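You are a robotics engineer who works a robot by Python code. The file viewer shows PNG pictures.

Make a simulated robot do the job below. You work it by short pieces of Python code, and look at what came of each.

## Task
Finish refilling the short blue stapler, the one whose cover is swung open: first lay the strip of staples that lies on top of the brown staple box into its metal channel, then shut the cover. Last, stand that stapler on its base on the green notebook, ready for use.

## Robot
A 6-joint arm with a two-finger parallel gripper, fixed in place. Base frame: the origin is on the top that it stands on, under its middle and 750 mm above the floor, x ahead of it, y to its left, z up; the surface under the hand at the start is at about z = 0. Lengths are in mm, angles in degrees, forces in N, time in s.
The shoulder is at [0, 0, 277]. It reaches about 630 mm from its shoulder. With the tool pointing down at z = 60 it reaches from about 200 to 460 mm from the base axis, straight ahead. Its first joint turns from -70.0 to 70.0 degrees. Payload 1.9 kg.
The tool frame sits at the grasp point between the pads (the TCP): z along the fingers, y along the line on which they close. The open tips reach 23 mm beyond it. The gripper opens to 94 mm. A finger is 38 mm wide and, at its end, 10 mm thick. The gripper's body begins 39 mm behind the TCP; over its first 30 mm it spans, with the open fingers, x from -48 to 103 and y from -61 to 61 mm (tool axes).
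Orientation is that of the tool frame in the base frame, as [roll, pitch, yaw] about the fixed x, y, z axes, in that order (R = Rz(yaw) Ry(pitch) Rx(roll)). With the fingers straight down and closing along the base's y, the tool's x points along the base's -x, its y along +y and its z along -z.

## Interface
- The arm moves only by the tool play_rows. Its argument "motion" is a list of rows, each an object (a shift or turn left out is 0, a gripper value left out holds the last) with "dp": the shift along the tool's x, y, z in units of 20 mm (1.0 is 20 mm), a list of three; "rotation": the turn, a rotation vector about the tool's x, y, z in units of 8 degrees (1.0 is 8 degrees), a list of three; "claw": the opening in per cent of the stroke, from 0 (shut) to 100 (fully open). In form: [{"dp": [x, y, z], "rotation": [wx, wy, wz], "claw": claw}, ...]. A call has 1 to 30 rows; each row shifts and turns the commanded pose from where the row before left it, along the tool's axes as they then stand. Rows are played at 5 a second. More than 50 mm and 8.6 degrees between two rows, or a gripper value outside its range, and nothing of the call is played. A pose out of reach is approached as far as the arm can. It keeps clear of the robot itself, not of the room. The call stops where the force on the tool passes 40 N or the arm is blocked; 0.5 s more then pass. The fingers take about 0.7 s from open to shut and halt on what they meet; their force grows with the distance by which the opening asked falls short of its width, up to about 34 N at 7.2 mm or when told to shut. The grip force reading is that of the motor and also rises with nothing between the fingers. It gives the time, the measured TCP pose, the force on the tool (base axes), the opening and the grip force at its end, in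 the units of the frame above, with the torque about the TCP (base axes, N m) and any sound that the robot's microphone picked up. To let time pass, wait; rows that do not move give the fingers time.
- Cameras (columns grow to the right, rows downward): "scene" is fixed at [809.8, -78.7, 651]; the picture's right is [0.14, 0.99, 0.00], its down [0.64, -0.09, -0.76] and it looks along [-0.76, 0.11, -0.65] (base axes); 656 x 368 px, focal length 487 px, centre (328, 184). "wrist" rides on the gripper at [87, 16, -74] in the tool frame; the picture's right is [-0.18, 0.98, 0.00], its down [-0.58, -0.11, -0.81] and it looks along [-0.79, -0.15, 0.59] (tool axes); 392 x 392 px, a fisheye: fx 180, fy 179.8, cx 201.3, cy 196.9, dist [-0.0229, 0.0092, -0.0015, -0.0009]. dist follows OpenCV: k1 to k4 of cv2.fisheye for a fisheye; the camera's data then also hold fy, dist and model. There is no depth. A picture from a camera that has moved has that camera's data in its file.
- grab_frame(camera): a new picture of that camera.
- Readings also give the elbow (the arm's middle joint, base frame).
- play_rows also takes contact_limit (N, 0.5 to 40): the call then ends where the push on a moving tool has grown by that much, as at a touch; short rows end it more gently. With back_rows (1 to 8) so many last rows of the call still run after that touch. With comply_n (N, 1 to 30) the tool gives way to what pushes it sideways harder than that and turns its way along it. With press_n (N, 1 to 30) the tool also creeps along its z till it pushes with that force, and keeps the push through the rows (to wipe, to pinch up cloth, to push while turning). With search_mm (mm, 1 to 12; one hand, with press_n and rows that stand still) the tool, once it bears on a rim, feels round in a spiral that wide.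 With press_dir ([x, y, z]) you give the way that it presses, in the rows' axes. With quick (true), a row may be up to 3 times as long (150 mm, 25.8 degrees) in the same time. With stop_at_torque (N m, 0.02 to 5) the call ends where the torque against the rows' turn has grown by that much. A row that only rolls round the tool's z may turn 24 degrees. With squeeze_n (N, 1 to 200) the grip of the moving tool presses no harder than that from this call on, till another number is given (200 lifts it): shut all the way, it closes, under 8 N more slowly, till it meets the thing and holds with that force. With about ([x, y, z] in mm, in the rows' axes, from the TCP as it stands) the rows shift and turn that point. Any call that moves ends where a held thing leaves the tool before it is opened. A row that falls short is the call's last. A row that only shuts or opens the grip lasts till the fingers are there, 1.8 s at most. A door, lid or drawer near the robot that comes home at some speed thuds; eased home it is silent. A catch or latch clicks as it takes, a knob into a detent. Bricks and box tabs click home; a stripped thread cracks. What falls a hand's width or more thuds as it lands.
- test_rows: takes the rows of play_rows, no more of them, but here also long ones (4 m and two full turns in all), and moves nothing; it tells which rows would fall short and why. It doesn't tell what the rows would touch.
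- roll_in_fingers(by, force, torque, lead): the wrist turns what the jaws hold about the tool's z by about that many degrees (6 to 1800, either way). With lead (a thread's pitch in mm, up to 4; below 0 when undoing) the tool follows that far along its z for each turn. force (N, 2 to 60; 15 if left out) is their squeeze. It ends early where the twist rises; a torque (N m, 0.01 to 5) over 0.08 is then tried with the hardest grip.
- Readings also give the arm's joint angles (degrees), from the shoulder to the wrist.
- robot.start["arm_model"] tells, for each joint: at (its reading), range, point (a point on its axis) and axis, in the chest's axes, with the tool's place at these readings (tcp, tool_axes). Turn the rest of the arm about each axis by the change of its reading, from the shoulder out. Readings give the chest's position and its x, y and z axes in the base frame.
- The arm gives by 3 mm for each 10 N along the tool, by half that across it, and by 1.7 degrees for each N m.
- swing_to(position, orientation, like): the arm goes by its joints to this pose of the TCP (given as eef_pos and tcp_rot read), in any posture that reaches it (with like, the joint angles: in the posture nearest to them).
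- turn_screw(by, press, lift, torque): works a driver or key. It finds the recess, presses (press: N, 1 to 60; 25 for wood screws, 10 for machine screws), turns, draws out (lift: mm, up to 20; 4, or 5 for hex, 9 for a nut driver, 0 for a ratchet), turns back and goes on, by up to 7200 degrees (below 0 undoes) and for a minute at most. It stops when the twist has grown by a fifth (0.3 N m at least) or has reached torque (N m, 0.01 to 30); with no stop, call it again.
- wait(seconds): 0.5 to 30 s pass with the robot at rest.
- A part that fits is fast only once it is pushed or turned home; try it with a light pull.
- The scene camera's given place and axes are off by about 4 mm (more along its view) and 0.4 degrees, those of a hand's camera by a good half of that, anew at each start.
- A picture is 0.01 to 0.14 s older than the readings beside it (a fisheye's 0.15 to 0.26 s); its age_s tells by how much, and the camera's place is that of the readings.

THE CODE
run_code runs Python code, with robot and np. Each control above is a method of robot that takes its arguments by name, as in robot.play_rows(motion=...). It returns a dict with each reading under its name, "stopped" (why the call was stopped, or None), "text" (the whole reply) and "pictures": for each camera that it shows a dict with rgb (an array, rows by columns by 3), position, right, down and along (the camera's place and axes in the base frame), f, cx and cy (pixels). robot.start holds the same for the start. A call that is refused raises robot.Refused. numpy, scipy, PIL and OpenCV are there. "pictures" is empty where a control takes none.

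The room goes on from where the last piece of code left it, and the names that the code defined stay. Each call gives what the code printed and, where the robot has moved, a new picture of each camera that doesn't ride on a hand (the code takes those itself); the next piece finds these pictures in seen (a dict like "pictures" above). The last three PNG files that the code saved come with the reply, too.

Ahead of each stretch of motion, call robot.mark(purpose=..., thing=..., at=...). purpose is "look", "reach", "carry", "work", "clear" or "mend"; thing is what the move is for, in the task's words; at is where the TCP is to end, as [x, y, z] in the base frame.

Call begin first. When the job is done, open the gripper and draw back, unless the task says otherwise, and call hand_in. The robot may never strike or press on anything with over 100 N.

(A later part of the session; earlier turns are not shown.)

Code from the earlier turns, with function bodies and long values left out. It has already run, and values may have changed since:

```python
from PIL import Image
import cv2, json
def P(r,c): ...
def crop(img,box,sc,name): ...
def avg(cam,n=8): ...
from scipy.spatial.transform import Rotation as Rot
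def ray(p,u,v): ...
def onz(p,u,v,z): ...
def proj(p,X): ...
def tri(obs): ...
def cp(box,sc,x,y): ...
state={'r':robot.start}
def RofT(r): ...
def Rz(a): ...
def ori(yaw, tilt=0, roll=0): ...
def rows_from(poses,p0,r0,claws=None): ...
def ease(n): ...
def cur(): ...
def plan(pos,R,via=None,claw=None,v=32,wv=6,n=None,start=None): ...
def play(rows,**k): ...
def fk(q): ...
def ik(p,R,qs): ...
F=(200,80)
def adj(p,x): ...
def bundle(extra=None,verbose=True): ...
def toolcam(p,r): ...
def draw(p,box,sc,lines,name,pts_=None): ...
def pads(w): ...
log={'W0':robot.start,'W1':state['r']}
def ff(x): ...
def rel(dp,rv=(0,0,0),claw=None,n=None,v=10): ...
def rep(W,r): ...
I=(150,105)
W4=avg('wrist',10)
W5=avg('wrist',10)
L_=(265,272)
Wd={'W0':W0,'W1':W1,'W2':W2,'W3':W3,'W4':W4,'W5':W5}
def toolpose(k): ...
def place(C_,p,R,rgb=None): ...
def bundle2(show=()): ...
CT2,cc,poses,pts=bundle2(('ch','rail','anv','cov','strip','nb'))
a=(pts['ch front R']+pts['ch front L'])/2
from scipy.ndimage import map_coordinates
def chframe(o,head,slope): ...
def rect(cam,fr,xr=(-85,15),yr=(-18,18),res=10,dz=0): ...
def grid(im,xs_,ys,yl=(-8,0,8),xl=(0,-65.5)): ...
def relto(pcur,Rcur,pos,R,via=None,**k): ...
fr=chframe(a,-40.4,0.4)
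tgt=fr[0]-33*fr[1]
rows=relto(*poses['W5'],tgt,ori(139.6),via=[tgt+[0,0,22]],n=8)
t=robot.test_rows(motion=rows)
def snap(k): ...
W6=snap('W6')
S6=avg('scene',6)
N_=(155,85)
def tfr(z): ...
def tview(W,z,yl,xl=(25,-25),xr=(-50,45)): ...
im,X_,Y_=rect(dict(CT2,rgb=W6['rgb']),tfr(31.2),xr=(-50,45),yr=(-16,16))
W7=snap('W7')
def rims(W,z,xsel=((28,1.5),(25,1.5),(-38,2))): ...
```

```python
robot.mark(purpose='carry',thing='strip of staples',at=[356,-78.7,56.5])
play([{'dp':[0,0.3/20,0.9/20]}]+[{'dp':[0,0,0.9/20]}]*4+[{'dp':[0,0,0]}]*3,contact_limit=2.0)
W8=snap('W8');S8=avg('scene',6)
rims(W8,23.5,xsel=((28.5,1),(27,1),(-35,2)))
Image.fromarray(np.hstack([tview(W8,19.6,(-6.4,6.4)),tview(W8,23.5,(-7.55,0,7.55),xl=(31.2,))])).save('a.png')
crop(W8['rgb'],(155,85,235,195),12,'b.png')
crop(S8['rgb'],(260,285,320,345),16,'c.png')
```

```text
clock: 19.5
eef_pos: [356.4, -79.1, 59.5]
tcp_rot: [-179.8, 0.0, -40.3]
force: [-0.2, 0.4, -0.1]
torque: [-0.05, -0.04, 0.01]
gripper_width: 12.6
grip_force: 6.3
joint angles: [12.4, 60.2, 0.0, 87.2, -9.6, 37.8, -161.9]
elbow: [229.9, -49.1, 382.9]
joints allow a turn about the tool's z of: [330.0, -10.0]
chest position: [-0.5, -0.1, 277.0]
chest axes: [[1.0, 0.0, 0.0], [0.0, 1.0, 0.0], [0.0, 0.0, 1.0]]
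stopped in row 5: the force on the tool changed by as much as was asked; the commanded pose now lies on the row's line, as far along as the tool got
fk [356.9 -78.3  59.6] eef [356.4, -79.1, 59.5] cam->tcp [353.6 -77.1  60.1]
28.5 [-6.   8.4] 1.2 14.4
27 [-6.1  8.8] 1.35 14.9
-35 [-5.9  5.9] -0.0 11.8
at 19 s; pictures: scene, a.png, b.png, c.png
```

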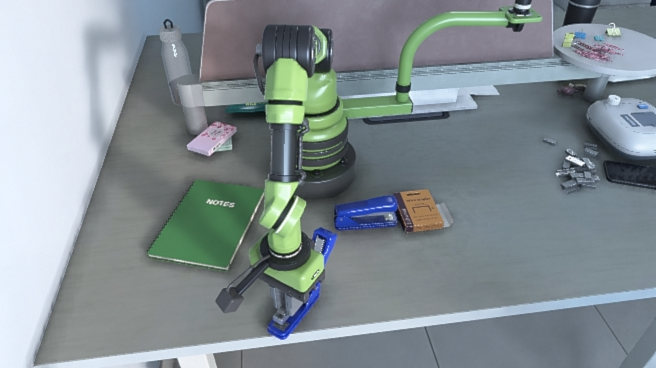

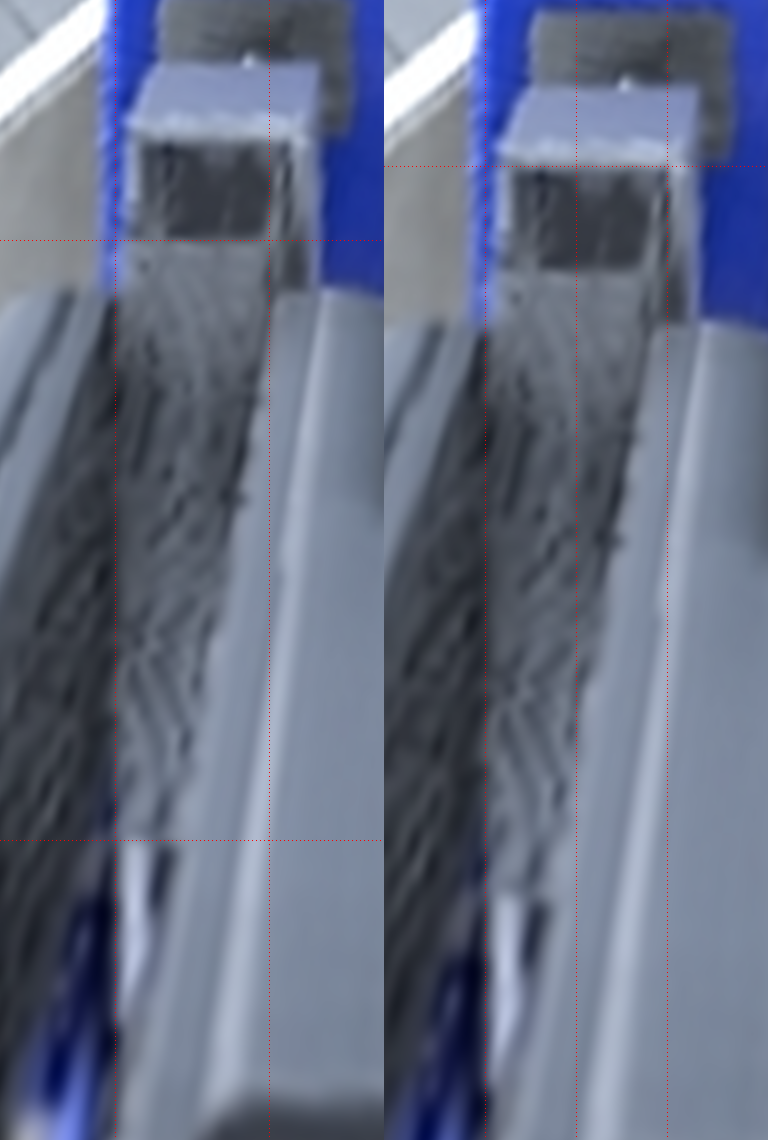

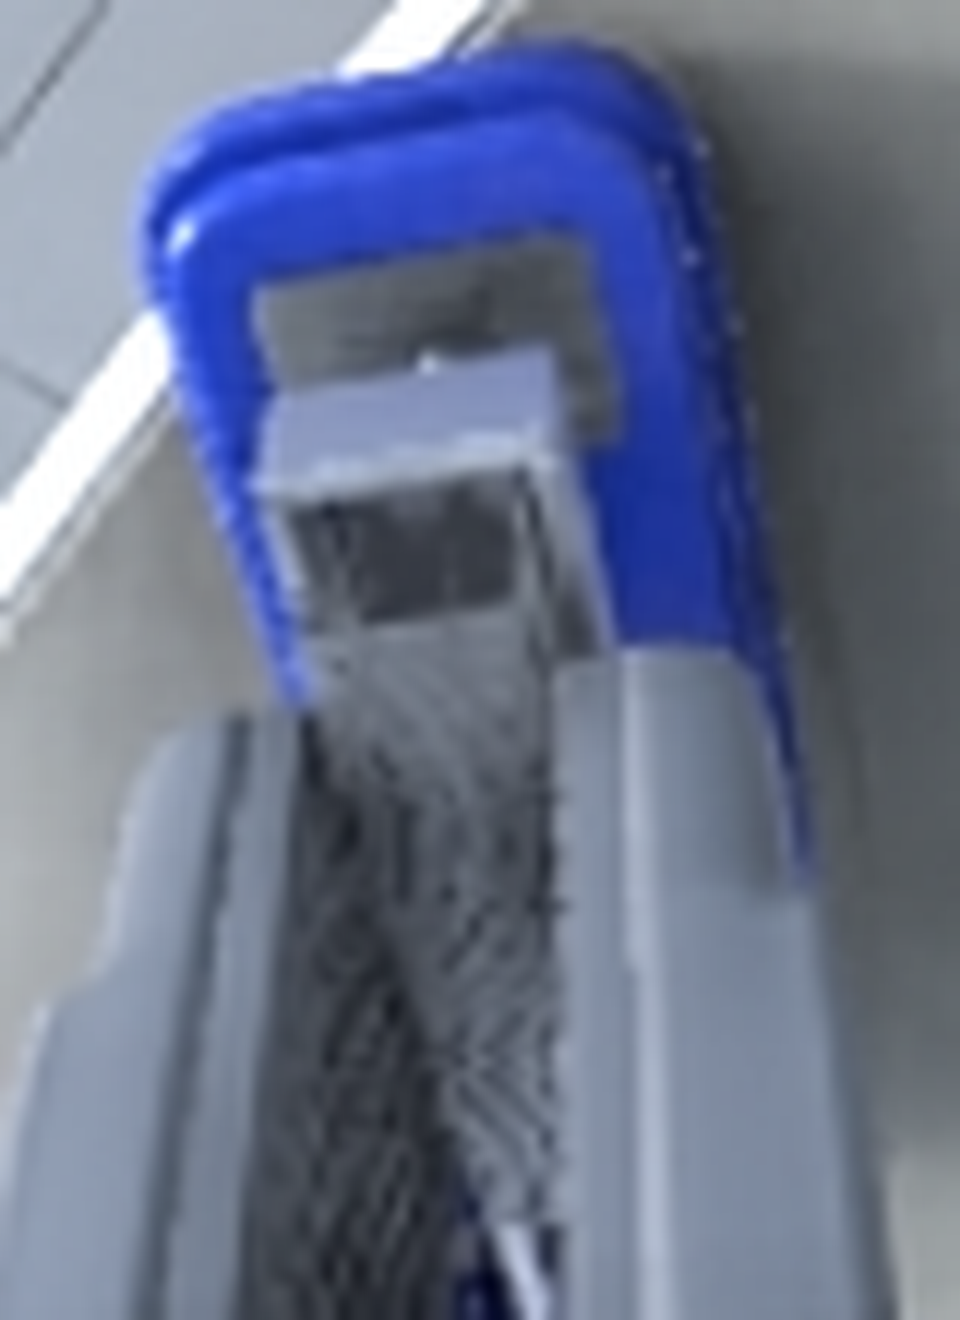

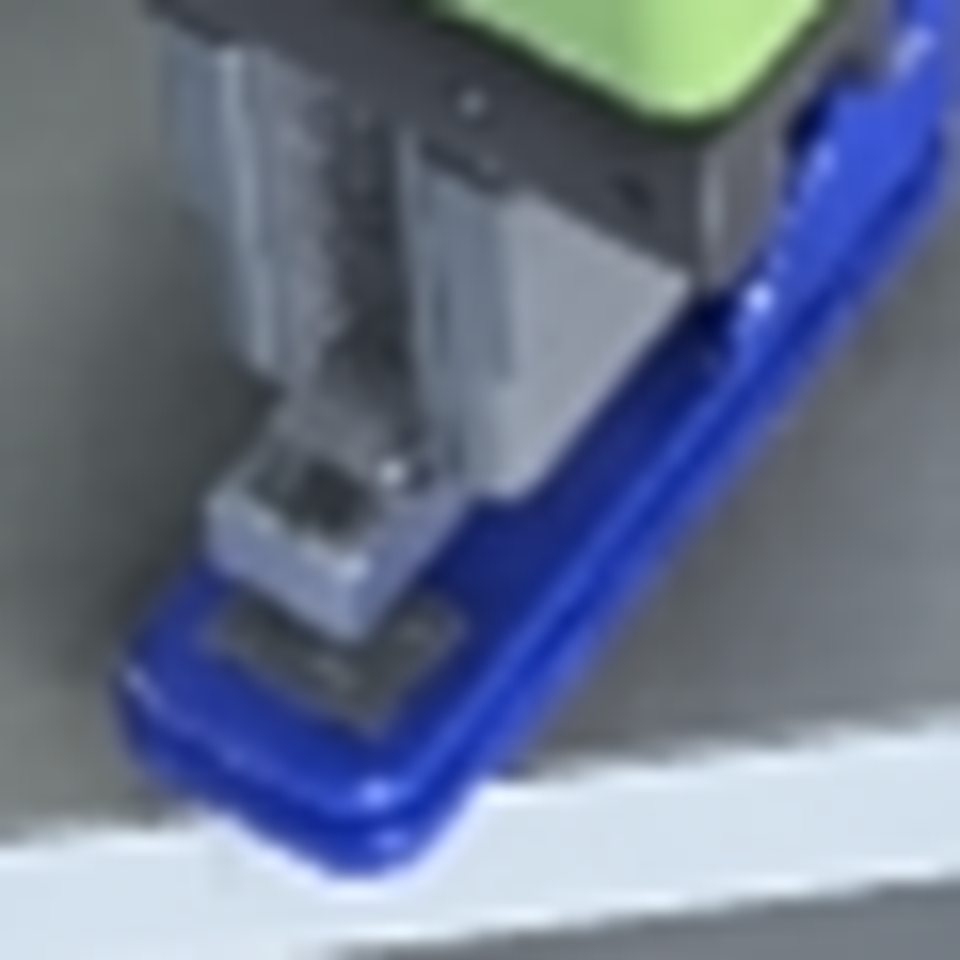

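```python
robot.mark(purpose='carry',thing='strip of staples',at=[355.8,-79.2,59.6])
play([{'dp':[0,0.4/20,-0.2/20],'rotation':[0,0,-0.25/8]},{'dp':[0,0.35/20,0],'rotation':[0,0,-0.25/8]},{'dp':[0,0,0]},{'dp':[0,0,0]}])
W9=snap('W9')
rims(W9,25.8,xsel=((28,1),(26.5,1),(-35,2),(-40,2)))
rims(W8,25.8,xsel=((28,1),(26.5,1),(-35,2),(-40,2)))
Image.fromarray(np.hstack([tview(W9,19.6,(-6.4,6.4)),tview(W9,25.8,(-7.55,0,7.55),xl=(31.2,)),tview(W8,25.8,(-7.55,0,7.55),xl=(31.2,))])).save('a.png')
crop(W9['rgb'],(170,110,215,150),26,'b.png')
```

```text
clock: 20.3
eef_pos: [356.1, -78.7, 59.9]
tcp_rot: [-179.9, 0.1, -39.8]
force: [0.2, 0.5, -0.6]
mean force: [0.99, 0.33, -0.25]
torque: [0.0, 0.02, -0.05]
gripper_width: 12.6
grip_force: 6.0
joint angles: [12.6, 60.1, 0.0, 87.6, -9.5, 37.5, -162.5]
elbow: [229.9, -49.1, 382.9]
joints allow a turn about the tool's z of: [330.0, -10.0]
chest position: [-0.5, -0.1, 277.0]
chest axes: [[1.0, 0.0, 0.0], [0.0, 1.0, 0.0], [0.0, 0.0, 1.0]]
fk [355.5 -79.2  59.3] eef [356.1, -78.7, 59.9] cam->tcp [353.7 -78.5  60.9]
28 [-7.3  7.7] 0.2 15.0
26.5 [-7.4  7.7] 0.15 15.1
-35 [-8.1  5.9] -1.1 14.0
-40 [-8.1  5.9] -1.1 14.0
28 [-6.7  8.1] 0.7 14.8
26.5 [-6.7  8.1] 0.7 14.8
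-35 [-6.5  5.9] -0.3 12.4
-40 [-6.5  5.9] -0.3 12.4
at 20 s; pictures: scene, a.png, b.png
```

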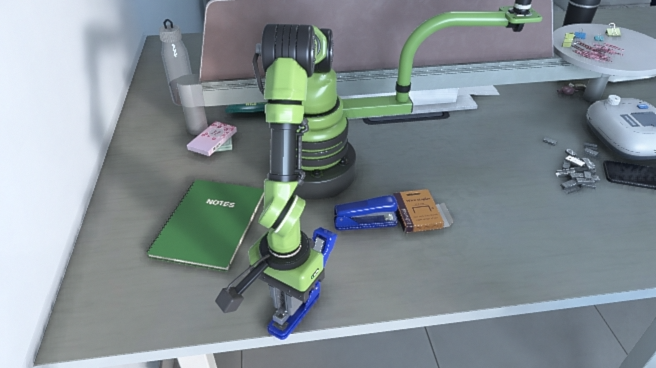

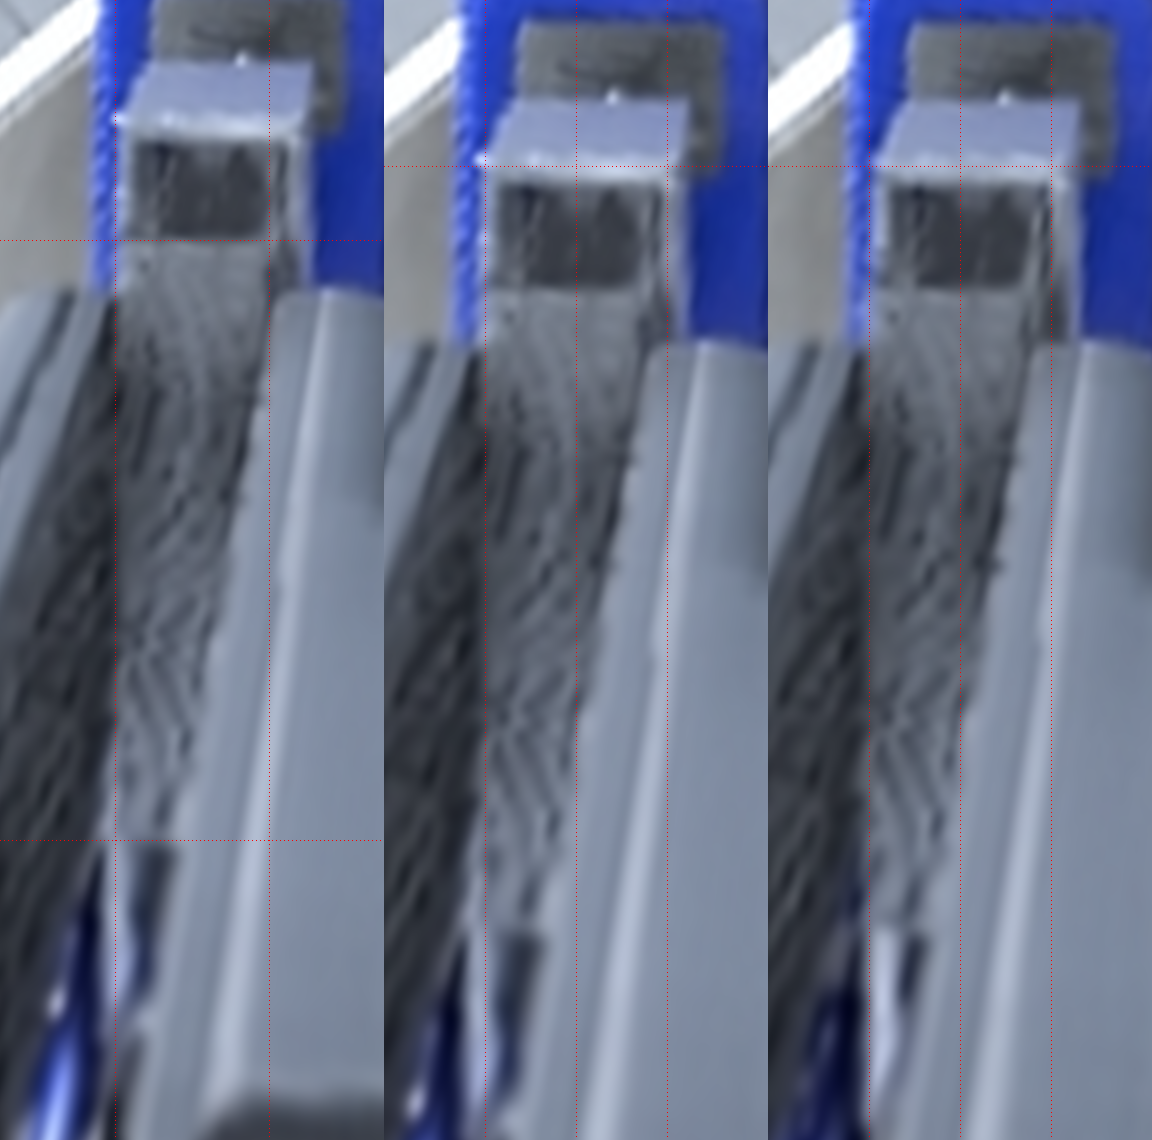

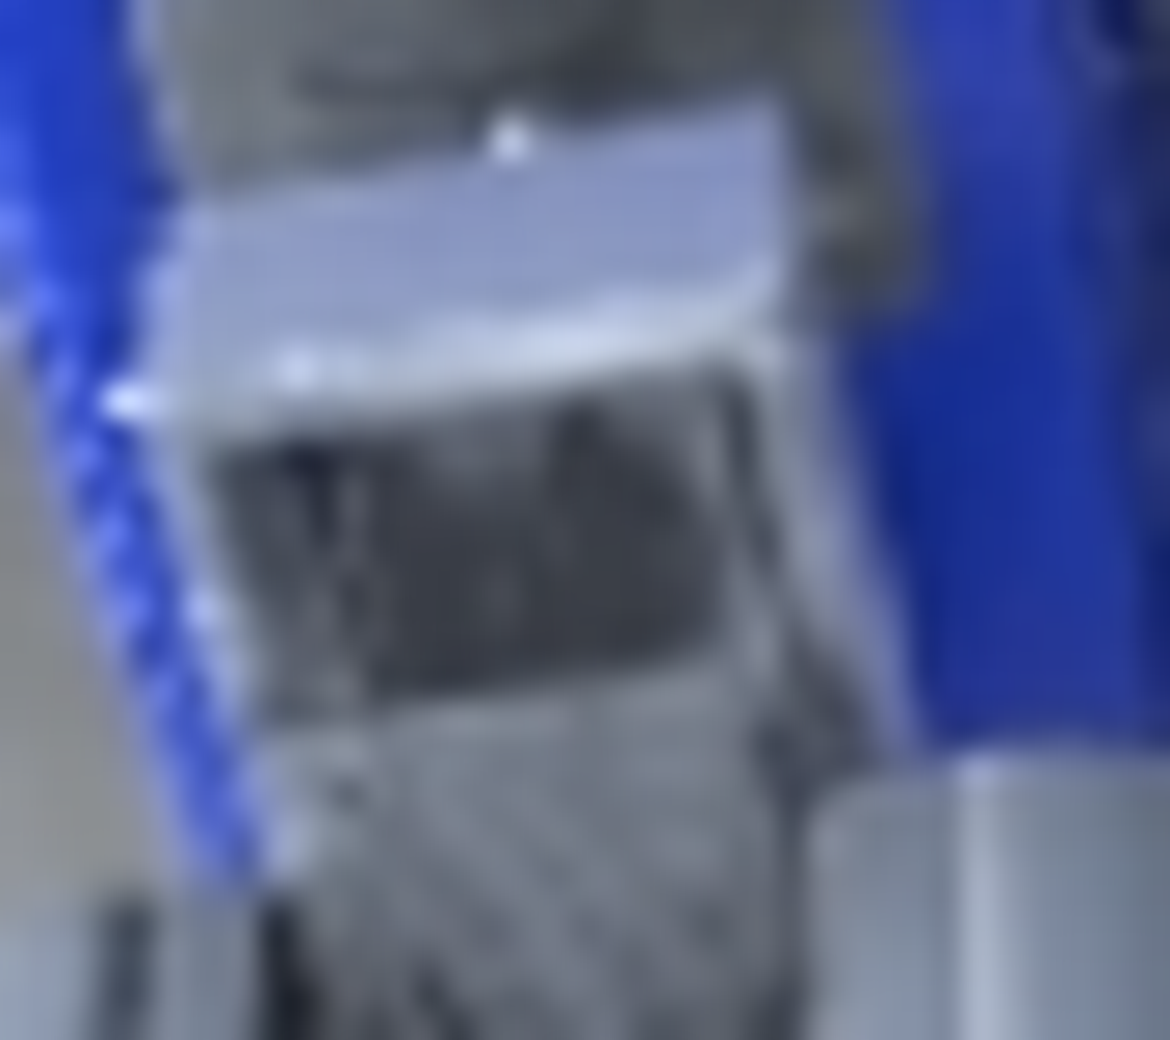

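```python
robot.mark(purpose='carry',thing='strip of staples',at=[355.8,-79.0,57.0])
play([{'dp':[0,-0.3/20,0.3/20]}]+[{'dp':[0,0,0.6/20]}]*4+[{'dp':[0,0,0]}]*3,contact_limit=2.0)
W10=snap('W10')
rims(W10,23.5,xsel=((28,1),(26.5,1),(-35,2),(-40,2)))
Image.fromarray(np.hstack([tview(W10,19.6,(-6.4,6.4)),tview(W10,23.5,(-7.55,0,7.55),xl=(31.2,))])).save('a.png')
crop(W10['rgb'],(170,110,215,150),26,'b.png')
```

```text
clock: 21.8
eef_pos: [355.2, -78.8, 57.1]
tcp_rot: [-179.9, 0.1, -39.8]
force: [0.3, 0.1, -0.7]
torque: [0.02, -0.04, 0.0]
gripper_width: 12.6
grip_force: 6.8
joint angles: [12.4, 60.4, 0.0, 87.5, -9.5, 37.2, -162.2]
elbow: [231.5, -48.9, 382.8]
joints allow a turn about the tool's z of: [330.0, -10.0]
chest position: [-0.5, -0.1, 277.0]
chest axes: [[1.0, 0.0, 0.0], [0.0, 1.0, 0.0], [0.0, 0.0, 1.0]]
stopped in row 5: the force on the tool changed by as much as was asked; the commanded pose now lies on the row's line, as far along as the tool got
fk [355.9 -78.1  57.6] eef [355.2, -78.8, 57.1] cam->tcp [354.5 -77.5  59.3]
28 [-7.4  7.7] 0.15 15.1
26.5 [-7.5  7.8] 0.15 15.3
-35 [-7.2  5.9] -0.65 13.1
-40 [-7.3  5.9] -0.7 13.2
at 22 s; pictures: scene, a.png, b.png
```

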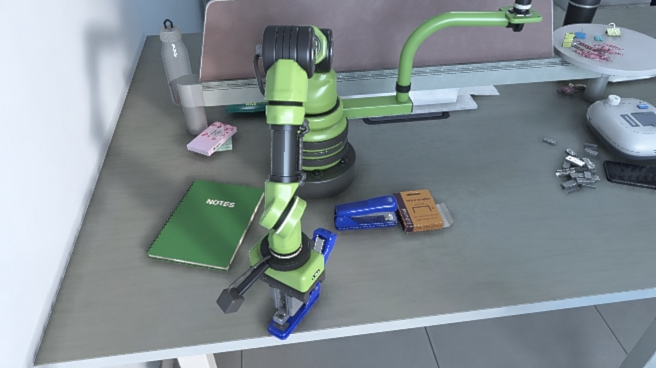

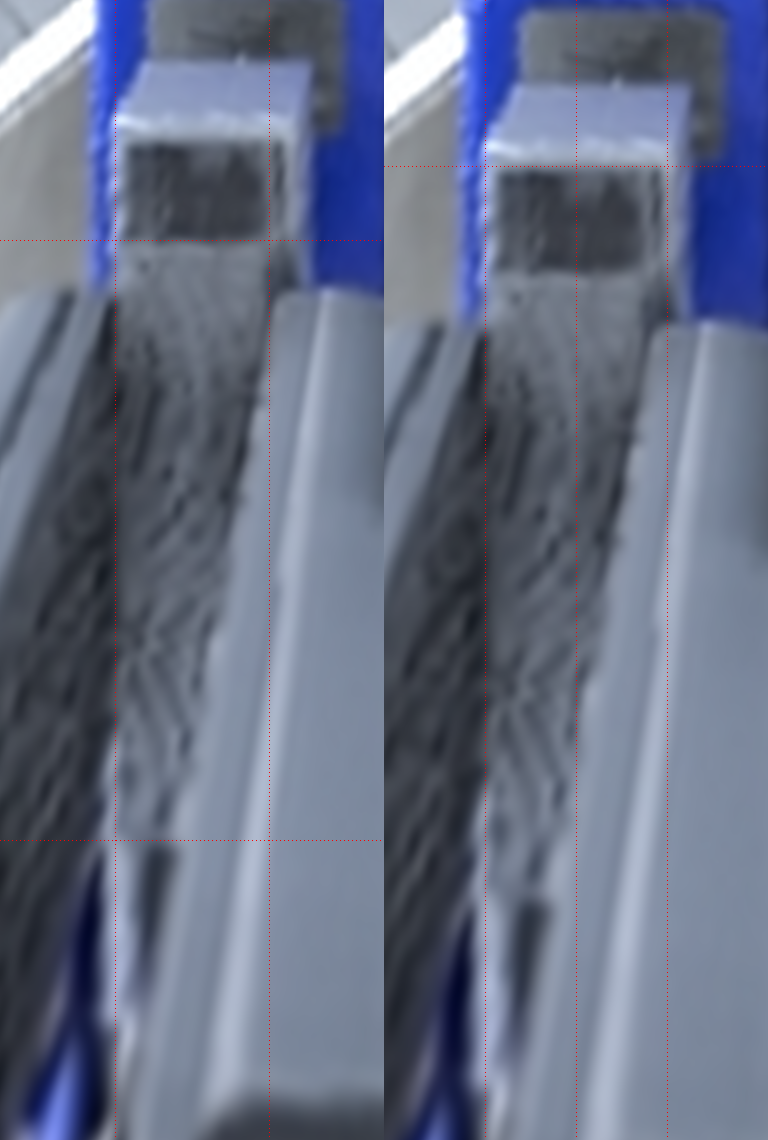

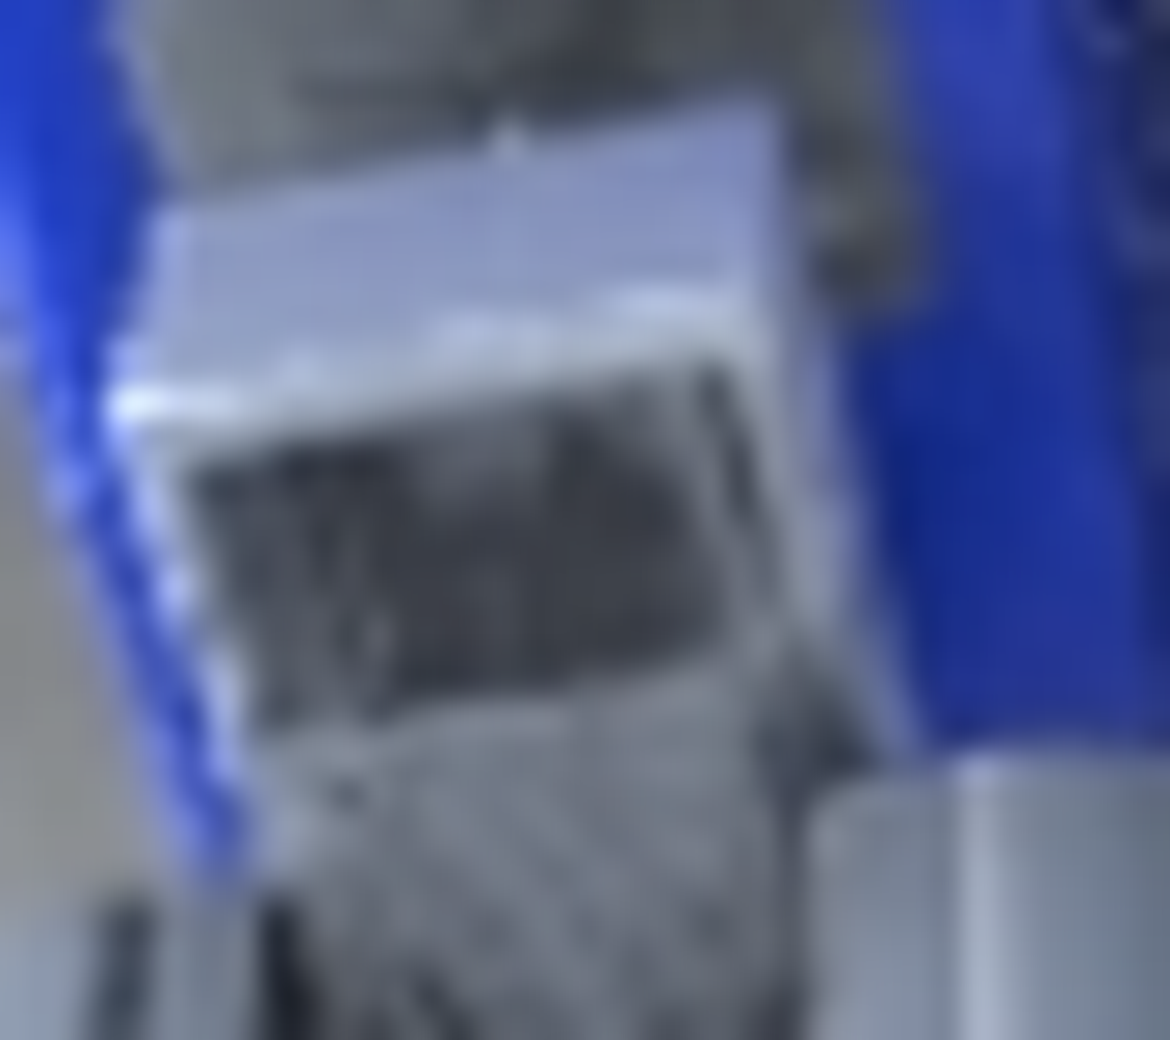

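```python
robot.mark(purpose='clear',thing='strip of staples',at=[355.5,-78.5,57.5])
play([{'claw':20},{'claw':26},{'dp':[0,0,0]}])
W11=snap('W11');S11=avg('scene',6)
crop(W11['rgb'],(150,85,245,205),11,'a.png')
Image.fromarray(np.hstack([tview(W11,24,(-7.55,0,7.55),xl=(31.2,)),tview(W11,26.5,(-6.4,6.4))])).save('b.png')
crop(S11['rgb'],(260,285,320,345),16,'c.png')
```

```text
clock: 22.8
eef_pos: [355.2, -78.8, 57.0]
tcp_rot: [179.9, 0.0, -39.3]
force: [-0.1, -0.5, 0.1]
mean force: [0.17, 0.02, 0.24]
torque: [-0.01, -0.02, 0.05]
gripper_width: 24.6
grip_force: 0.1
joint angles: [12.4, 60.4, 0.0, 87.5, -9.5, 37.2, -162.7]
elbow: [231.5, -48.9, 382.8]
joints allow a turn about the tool's z of: [330.0, -10.0]
chest position: [-0.5, -0.1, 277.0]
chest axes: [[1.0, 0.0, 0.0], [0.0, 1.0, 0.0], [0.0, 0.0, 1.0]]
fk [355.9 -78.1  57.6] eef [355.2, -78.8, 57.0] cam->tcp [353.7 -78.8  58.1]
at 23 s; pictures: scene, a.png, b.png, c.png
```

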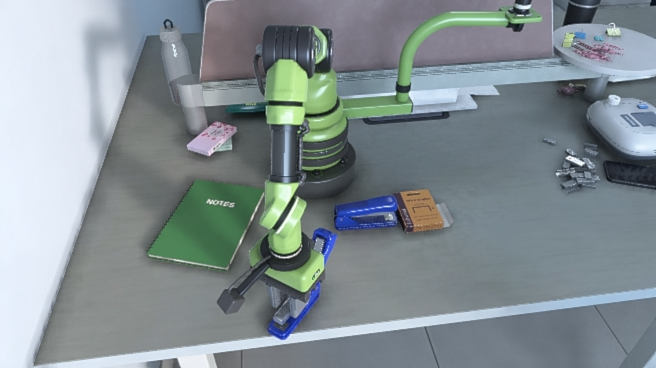

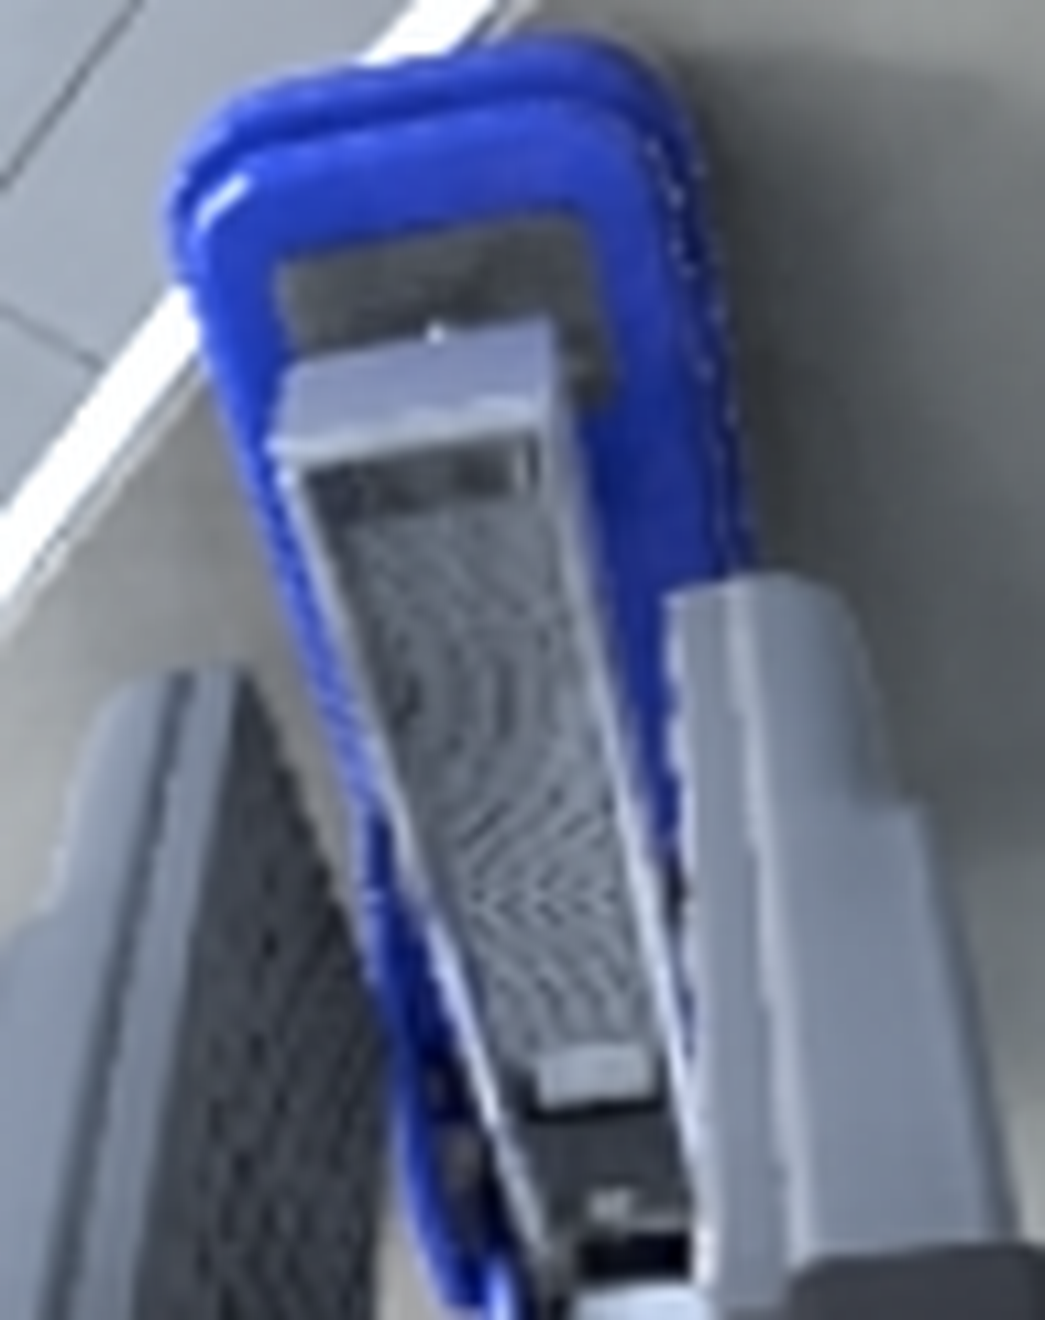

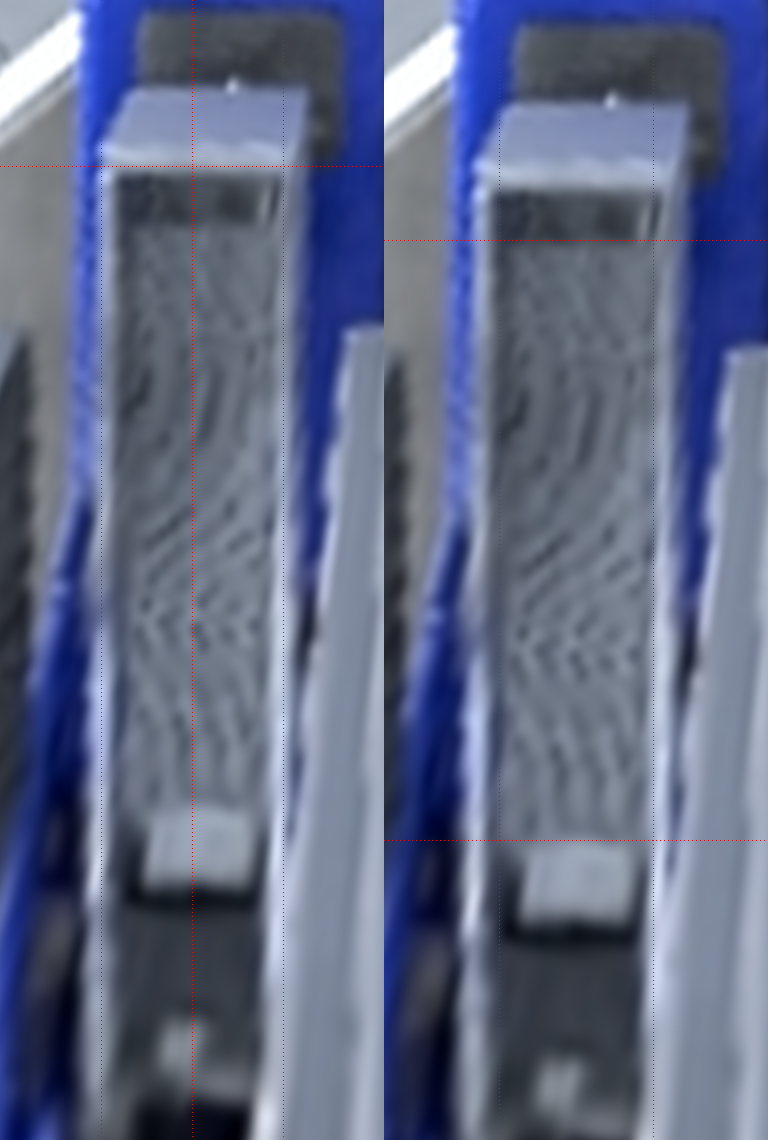

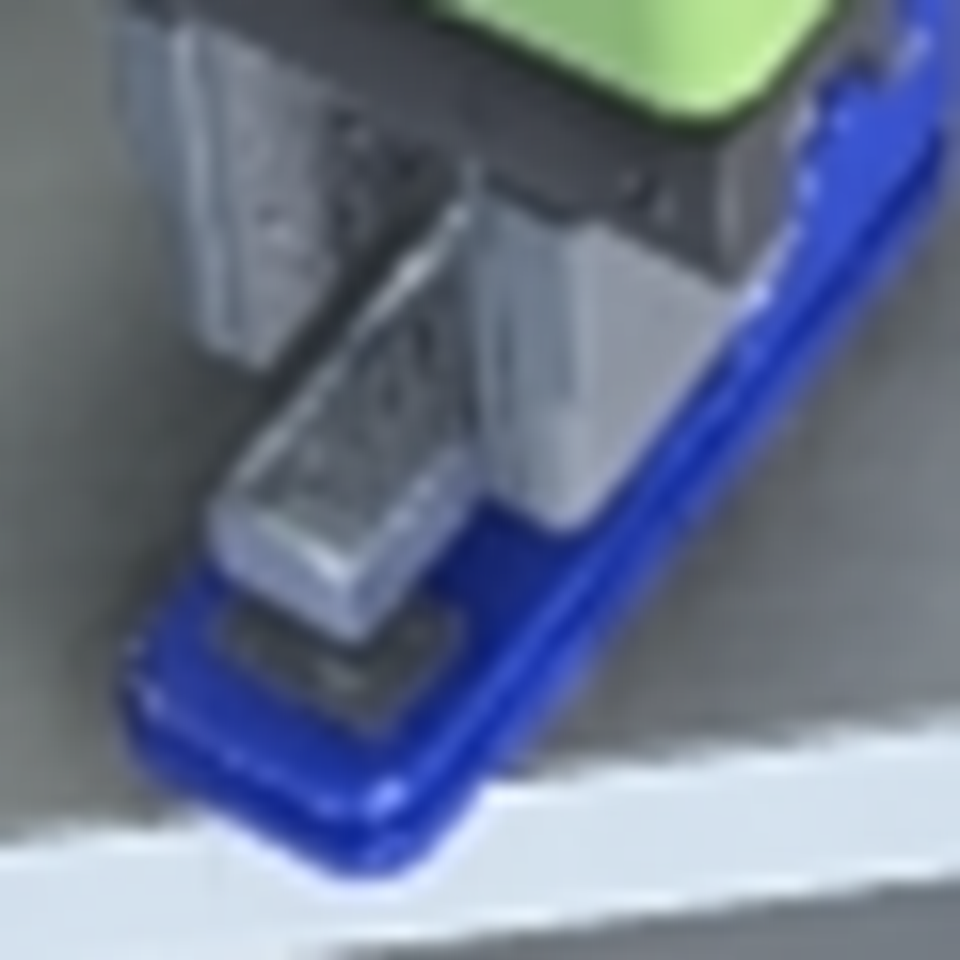

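```python
o_,ex,ey,ez=chframe([380,-100.4,0],-40.4,0)
def st(X): X=np.array(X)-o_;return np.array([X@ex,X@ey,X[2]])
def wd(s_,y,z): return o_+s_*ex+y*ey+np.array([0,0,z])
def ony(cam,u,v,y):
    o,d=ray(cam,u,v);t=(y-(o-o_)@ey)/(d@ey);return st(o+t*d)
for n in pts:
    if n[:3] in('cov','anv','ch '): print(n,st(pts[n]))
for y in(15,16,17): print(y,ony(cc['S'],*cp(L_,18,938,288),-y),ony(cc['W0'],*cp(F,14,456,295),y))
def side(cam,y,res=6):
    ss=np.arange(-165,25,1/res);zs=np.arange(125,-10,-1/res)
    X=o_+ss[None,:,None]*ex+y*ey+zs[:,None,None]*np.array([0,0,1.]);uv=proj(cam,X.reshape(-1,3))
    im=np.stack([map_coordinates(cam['rgb'][...,c].astype(float),[uv[:,1],uv[:,0]],order=3,mode='nearest') for c in range(3)],1).reshape(len(zs),len(ss),3)
    im=np.clip(im,0,255).astype(np.uint8).copy()
    for s_ in range(-160,25,20):
        i=np.argmin(abs(ss-s_));im[::5,i]=(255,255,0);cv2.putText(im,str(s_),(int(i)+2,14),0,.45,(255,0,0))
    for z in range(0,125,20):
        i=np.argmin(abs(zs-z));im[i,::5]=(255,255,0);cv2.putText(im,str(z),(2,int(i)-2),0,.45,(255,0,0))
    return im
Image.fromarray(side(cc['S'],-15)).save('a.png');Image.fromarray(side(cc['W0'],15)).save('b.png')
```

```text
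ch front R [-0.2 -8.  32.9]
ch front L [ 0.2  8.2 33.3]
cov in L [-125.7   14.   103.2]
cov in R [-125.4  -15.4  102.9]
cov out L [-144.2   14.8   95.2]
cov out R [-143.7  -16.2   94.7]
ch bot R [-0.9 -8.  21.2]
ch bot L [-0.5  8.7 22.2]
anvil R [  1.2 -10.2  10.1]
anvil L [ 1.9 10.5 12.2]
anvil R2 [-13.7 -10.6  10.6]
15 [-85.1 -15.   23.9] [-79.   15.   20.6]
16 [-83.7 -16.   26.2] [-79.7  16.   23.3]
17 [-82.2 -17.   28.4] [-80.5  17.   26.1]
at 23 s; pictures: a.png, b.png
```

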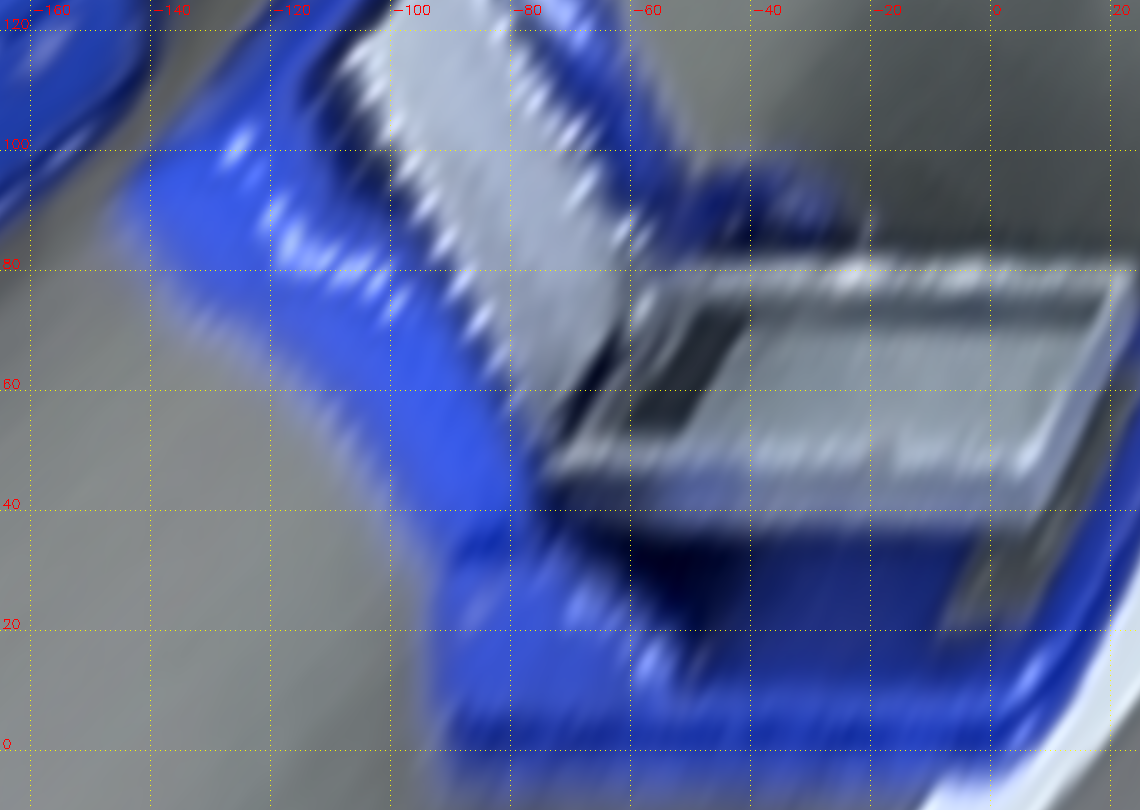

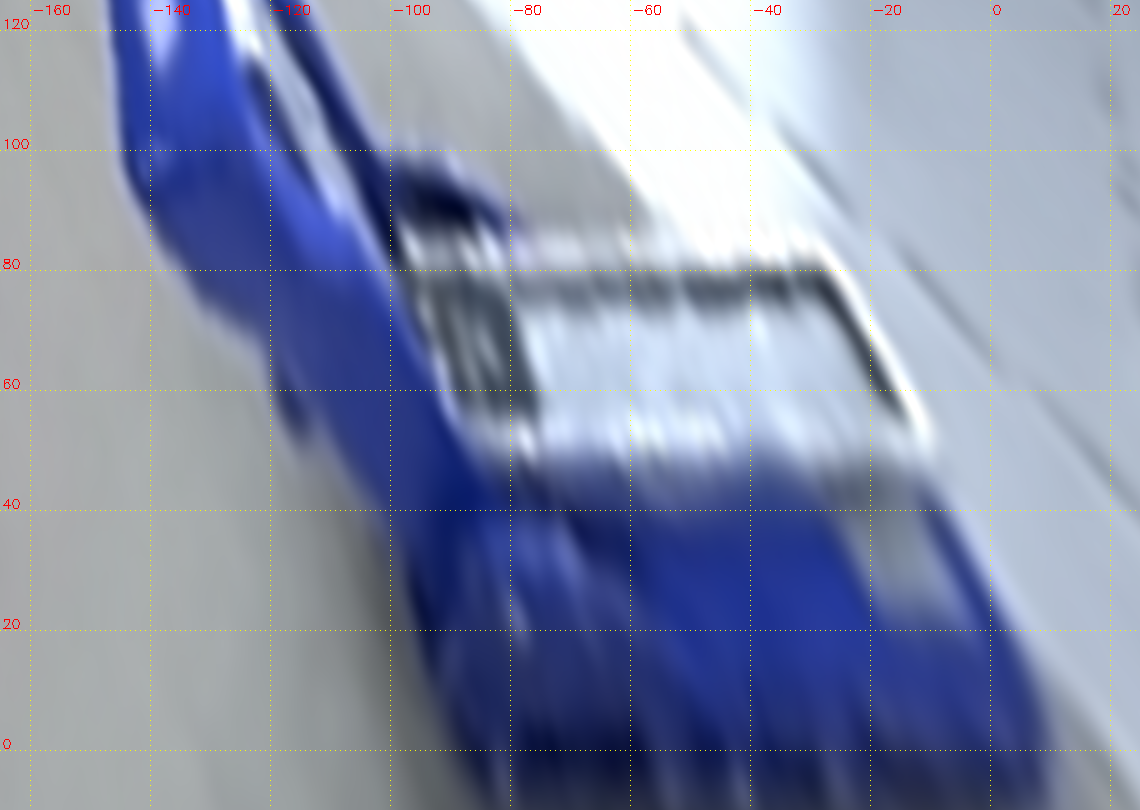

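```python
HS,HZ=-81.5,27.5
def cov(a_,b_,th):
    t=np.radians(th);return np.array([HS+a_*np.cos(t)-b_*np.sin(t),HZ+a_*np.sin(t)+b_*np.cos(t)])
outline=[(0,0),(80,0),(80,-9),(83,-9),(88,0),(90,20.5),(66,20.5),(45,13),(0,11)]
def dense(L): return np.concatenate([np.linspace(a_,b_,15) for a_,b_ in zip(L,L[1:]+L[:1])])
def clear(s_,z,th):
    Pp=np.array([cov(*p,th) for p in dense(outline)]);m=1e9
    for s0,s1,z0 in[(-19,19,-23),(-48,48,39),(48,103,50)]:
        dx=np.maximum(np.maximum(s_+s0-Pp[:,0],Pp[:,0]-s_-s1),0);dz=np.maximum(z+z0-Pp[:,1],0);m=min(m,np.hypot(dx,dz).min())
    return m
pc,Rc=toolpose('W11');print(st(pc))
Rst=ori(139.6)
rows=relto(pc,Rc,wd(-172,0,107),Rst,via=[wd(-32,0,170),wd(-190,0,190)],claw=6,n=14)
p,r=pc,Rc
for row in rows:
    p=p+r.apply(np.array(row['dp'])*20);r=r*Rot.from_rotvec(np.radians(np.array(row['rotation'])*8));q=st(p);print(q,round(clear(q[0],q[2],120),1),round(row['claw']))
print(robot.test_rows(motion=rows)['text'])
```

```text
[-33.2  -0.4  57.6]
[-33.4  -0.3  65.3] 32.4 25
[-34.6  -0.3  76.6] 34.2 24
[-38.1  -0.3  91.1] 39.2 22
[-45.1  -0.2 107.4] 43.6 20
[-56.6  -0.2 124. ] 38.1 18
[-72.6  -0.1 138.8] 26.4 16
[-92.3  -0.1 150. ] 23.5 13
[-113.9   -0.   156.6] 29.7 11
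[-135.7   -0.   157.5] 30.6 8
[-154.9   -0.   151.8] 27.2 6
[-167.9   -0.   139.9] 21.7 6
[-173.   -0.  126.] 12.5 6
[-173.2   -0.   114.6] 9.9 6
[-172.   -0.  107.] 8.7 6
every row is in reach
at 23 s; pictures: scene
```

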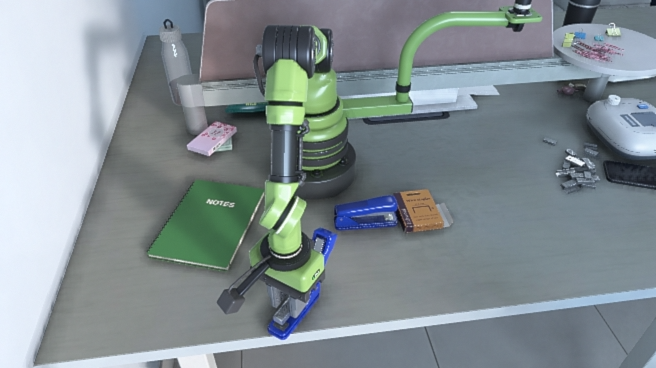

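```python
robot.mark(purpose='reach',thing='cover of the short blue stapler',at=wd(-172,0,107).round(1).tolist())
play(rows)
W12=snap('W12');S12=avg('scene',6);print(st(toolpose('W12')[0]))
crop(W12['rgb'],(110,0,290,220),6,'a.png')
crop(S12['rgb'],(245,170,385,345),7,'b.png')
```

```text
clock: 26.0
eef_pos: [250.6, 13.9, 107.5]
tcp_rot: [-179.7, -0.1, -40.7]
force: [0.0, 0.5, 0.5]
torque: [0.0, 0.0, 0.03]
gripper_width: 6.2
grip_force: 0.0
joint angles: [-2.9, 38.0, 0.0, 128.3, -3.4, 15.5, -140.8]
elbow: [177.7, 9.8, 465.4]
joints allow a turn about the tool's z of: [310.0, -30.0]
chest position: [-0.5, -0.1, 277.0]
chest axes: [[1.0, 0.0, 0.0], [0.0, 1.0, 0.0], [0.0, 0.0, 1.0]]
fk [250.   13.  107.2] eef [250.6, 13.9, 107.5] cam->tcp [247.5  12.7 107.1]
[-173.1   -1.8  107.2]
at 26 s; pictures: scene, a.png, b.png
```

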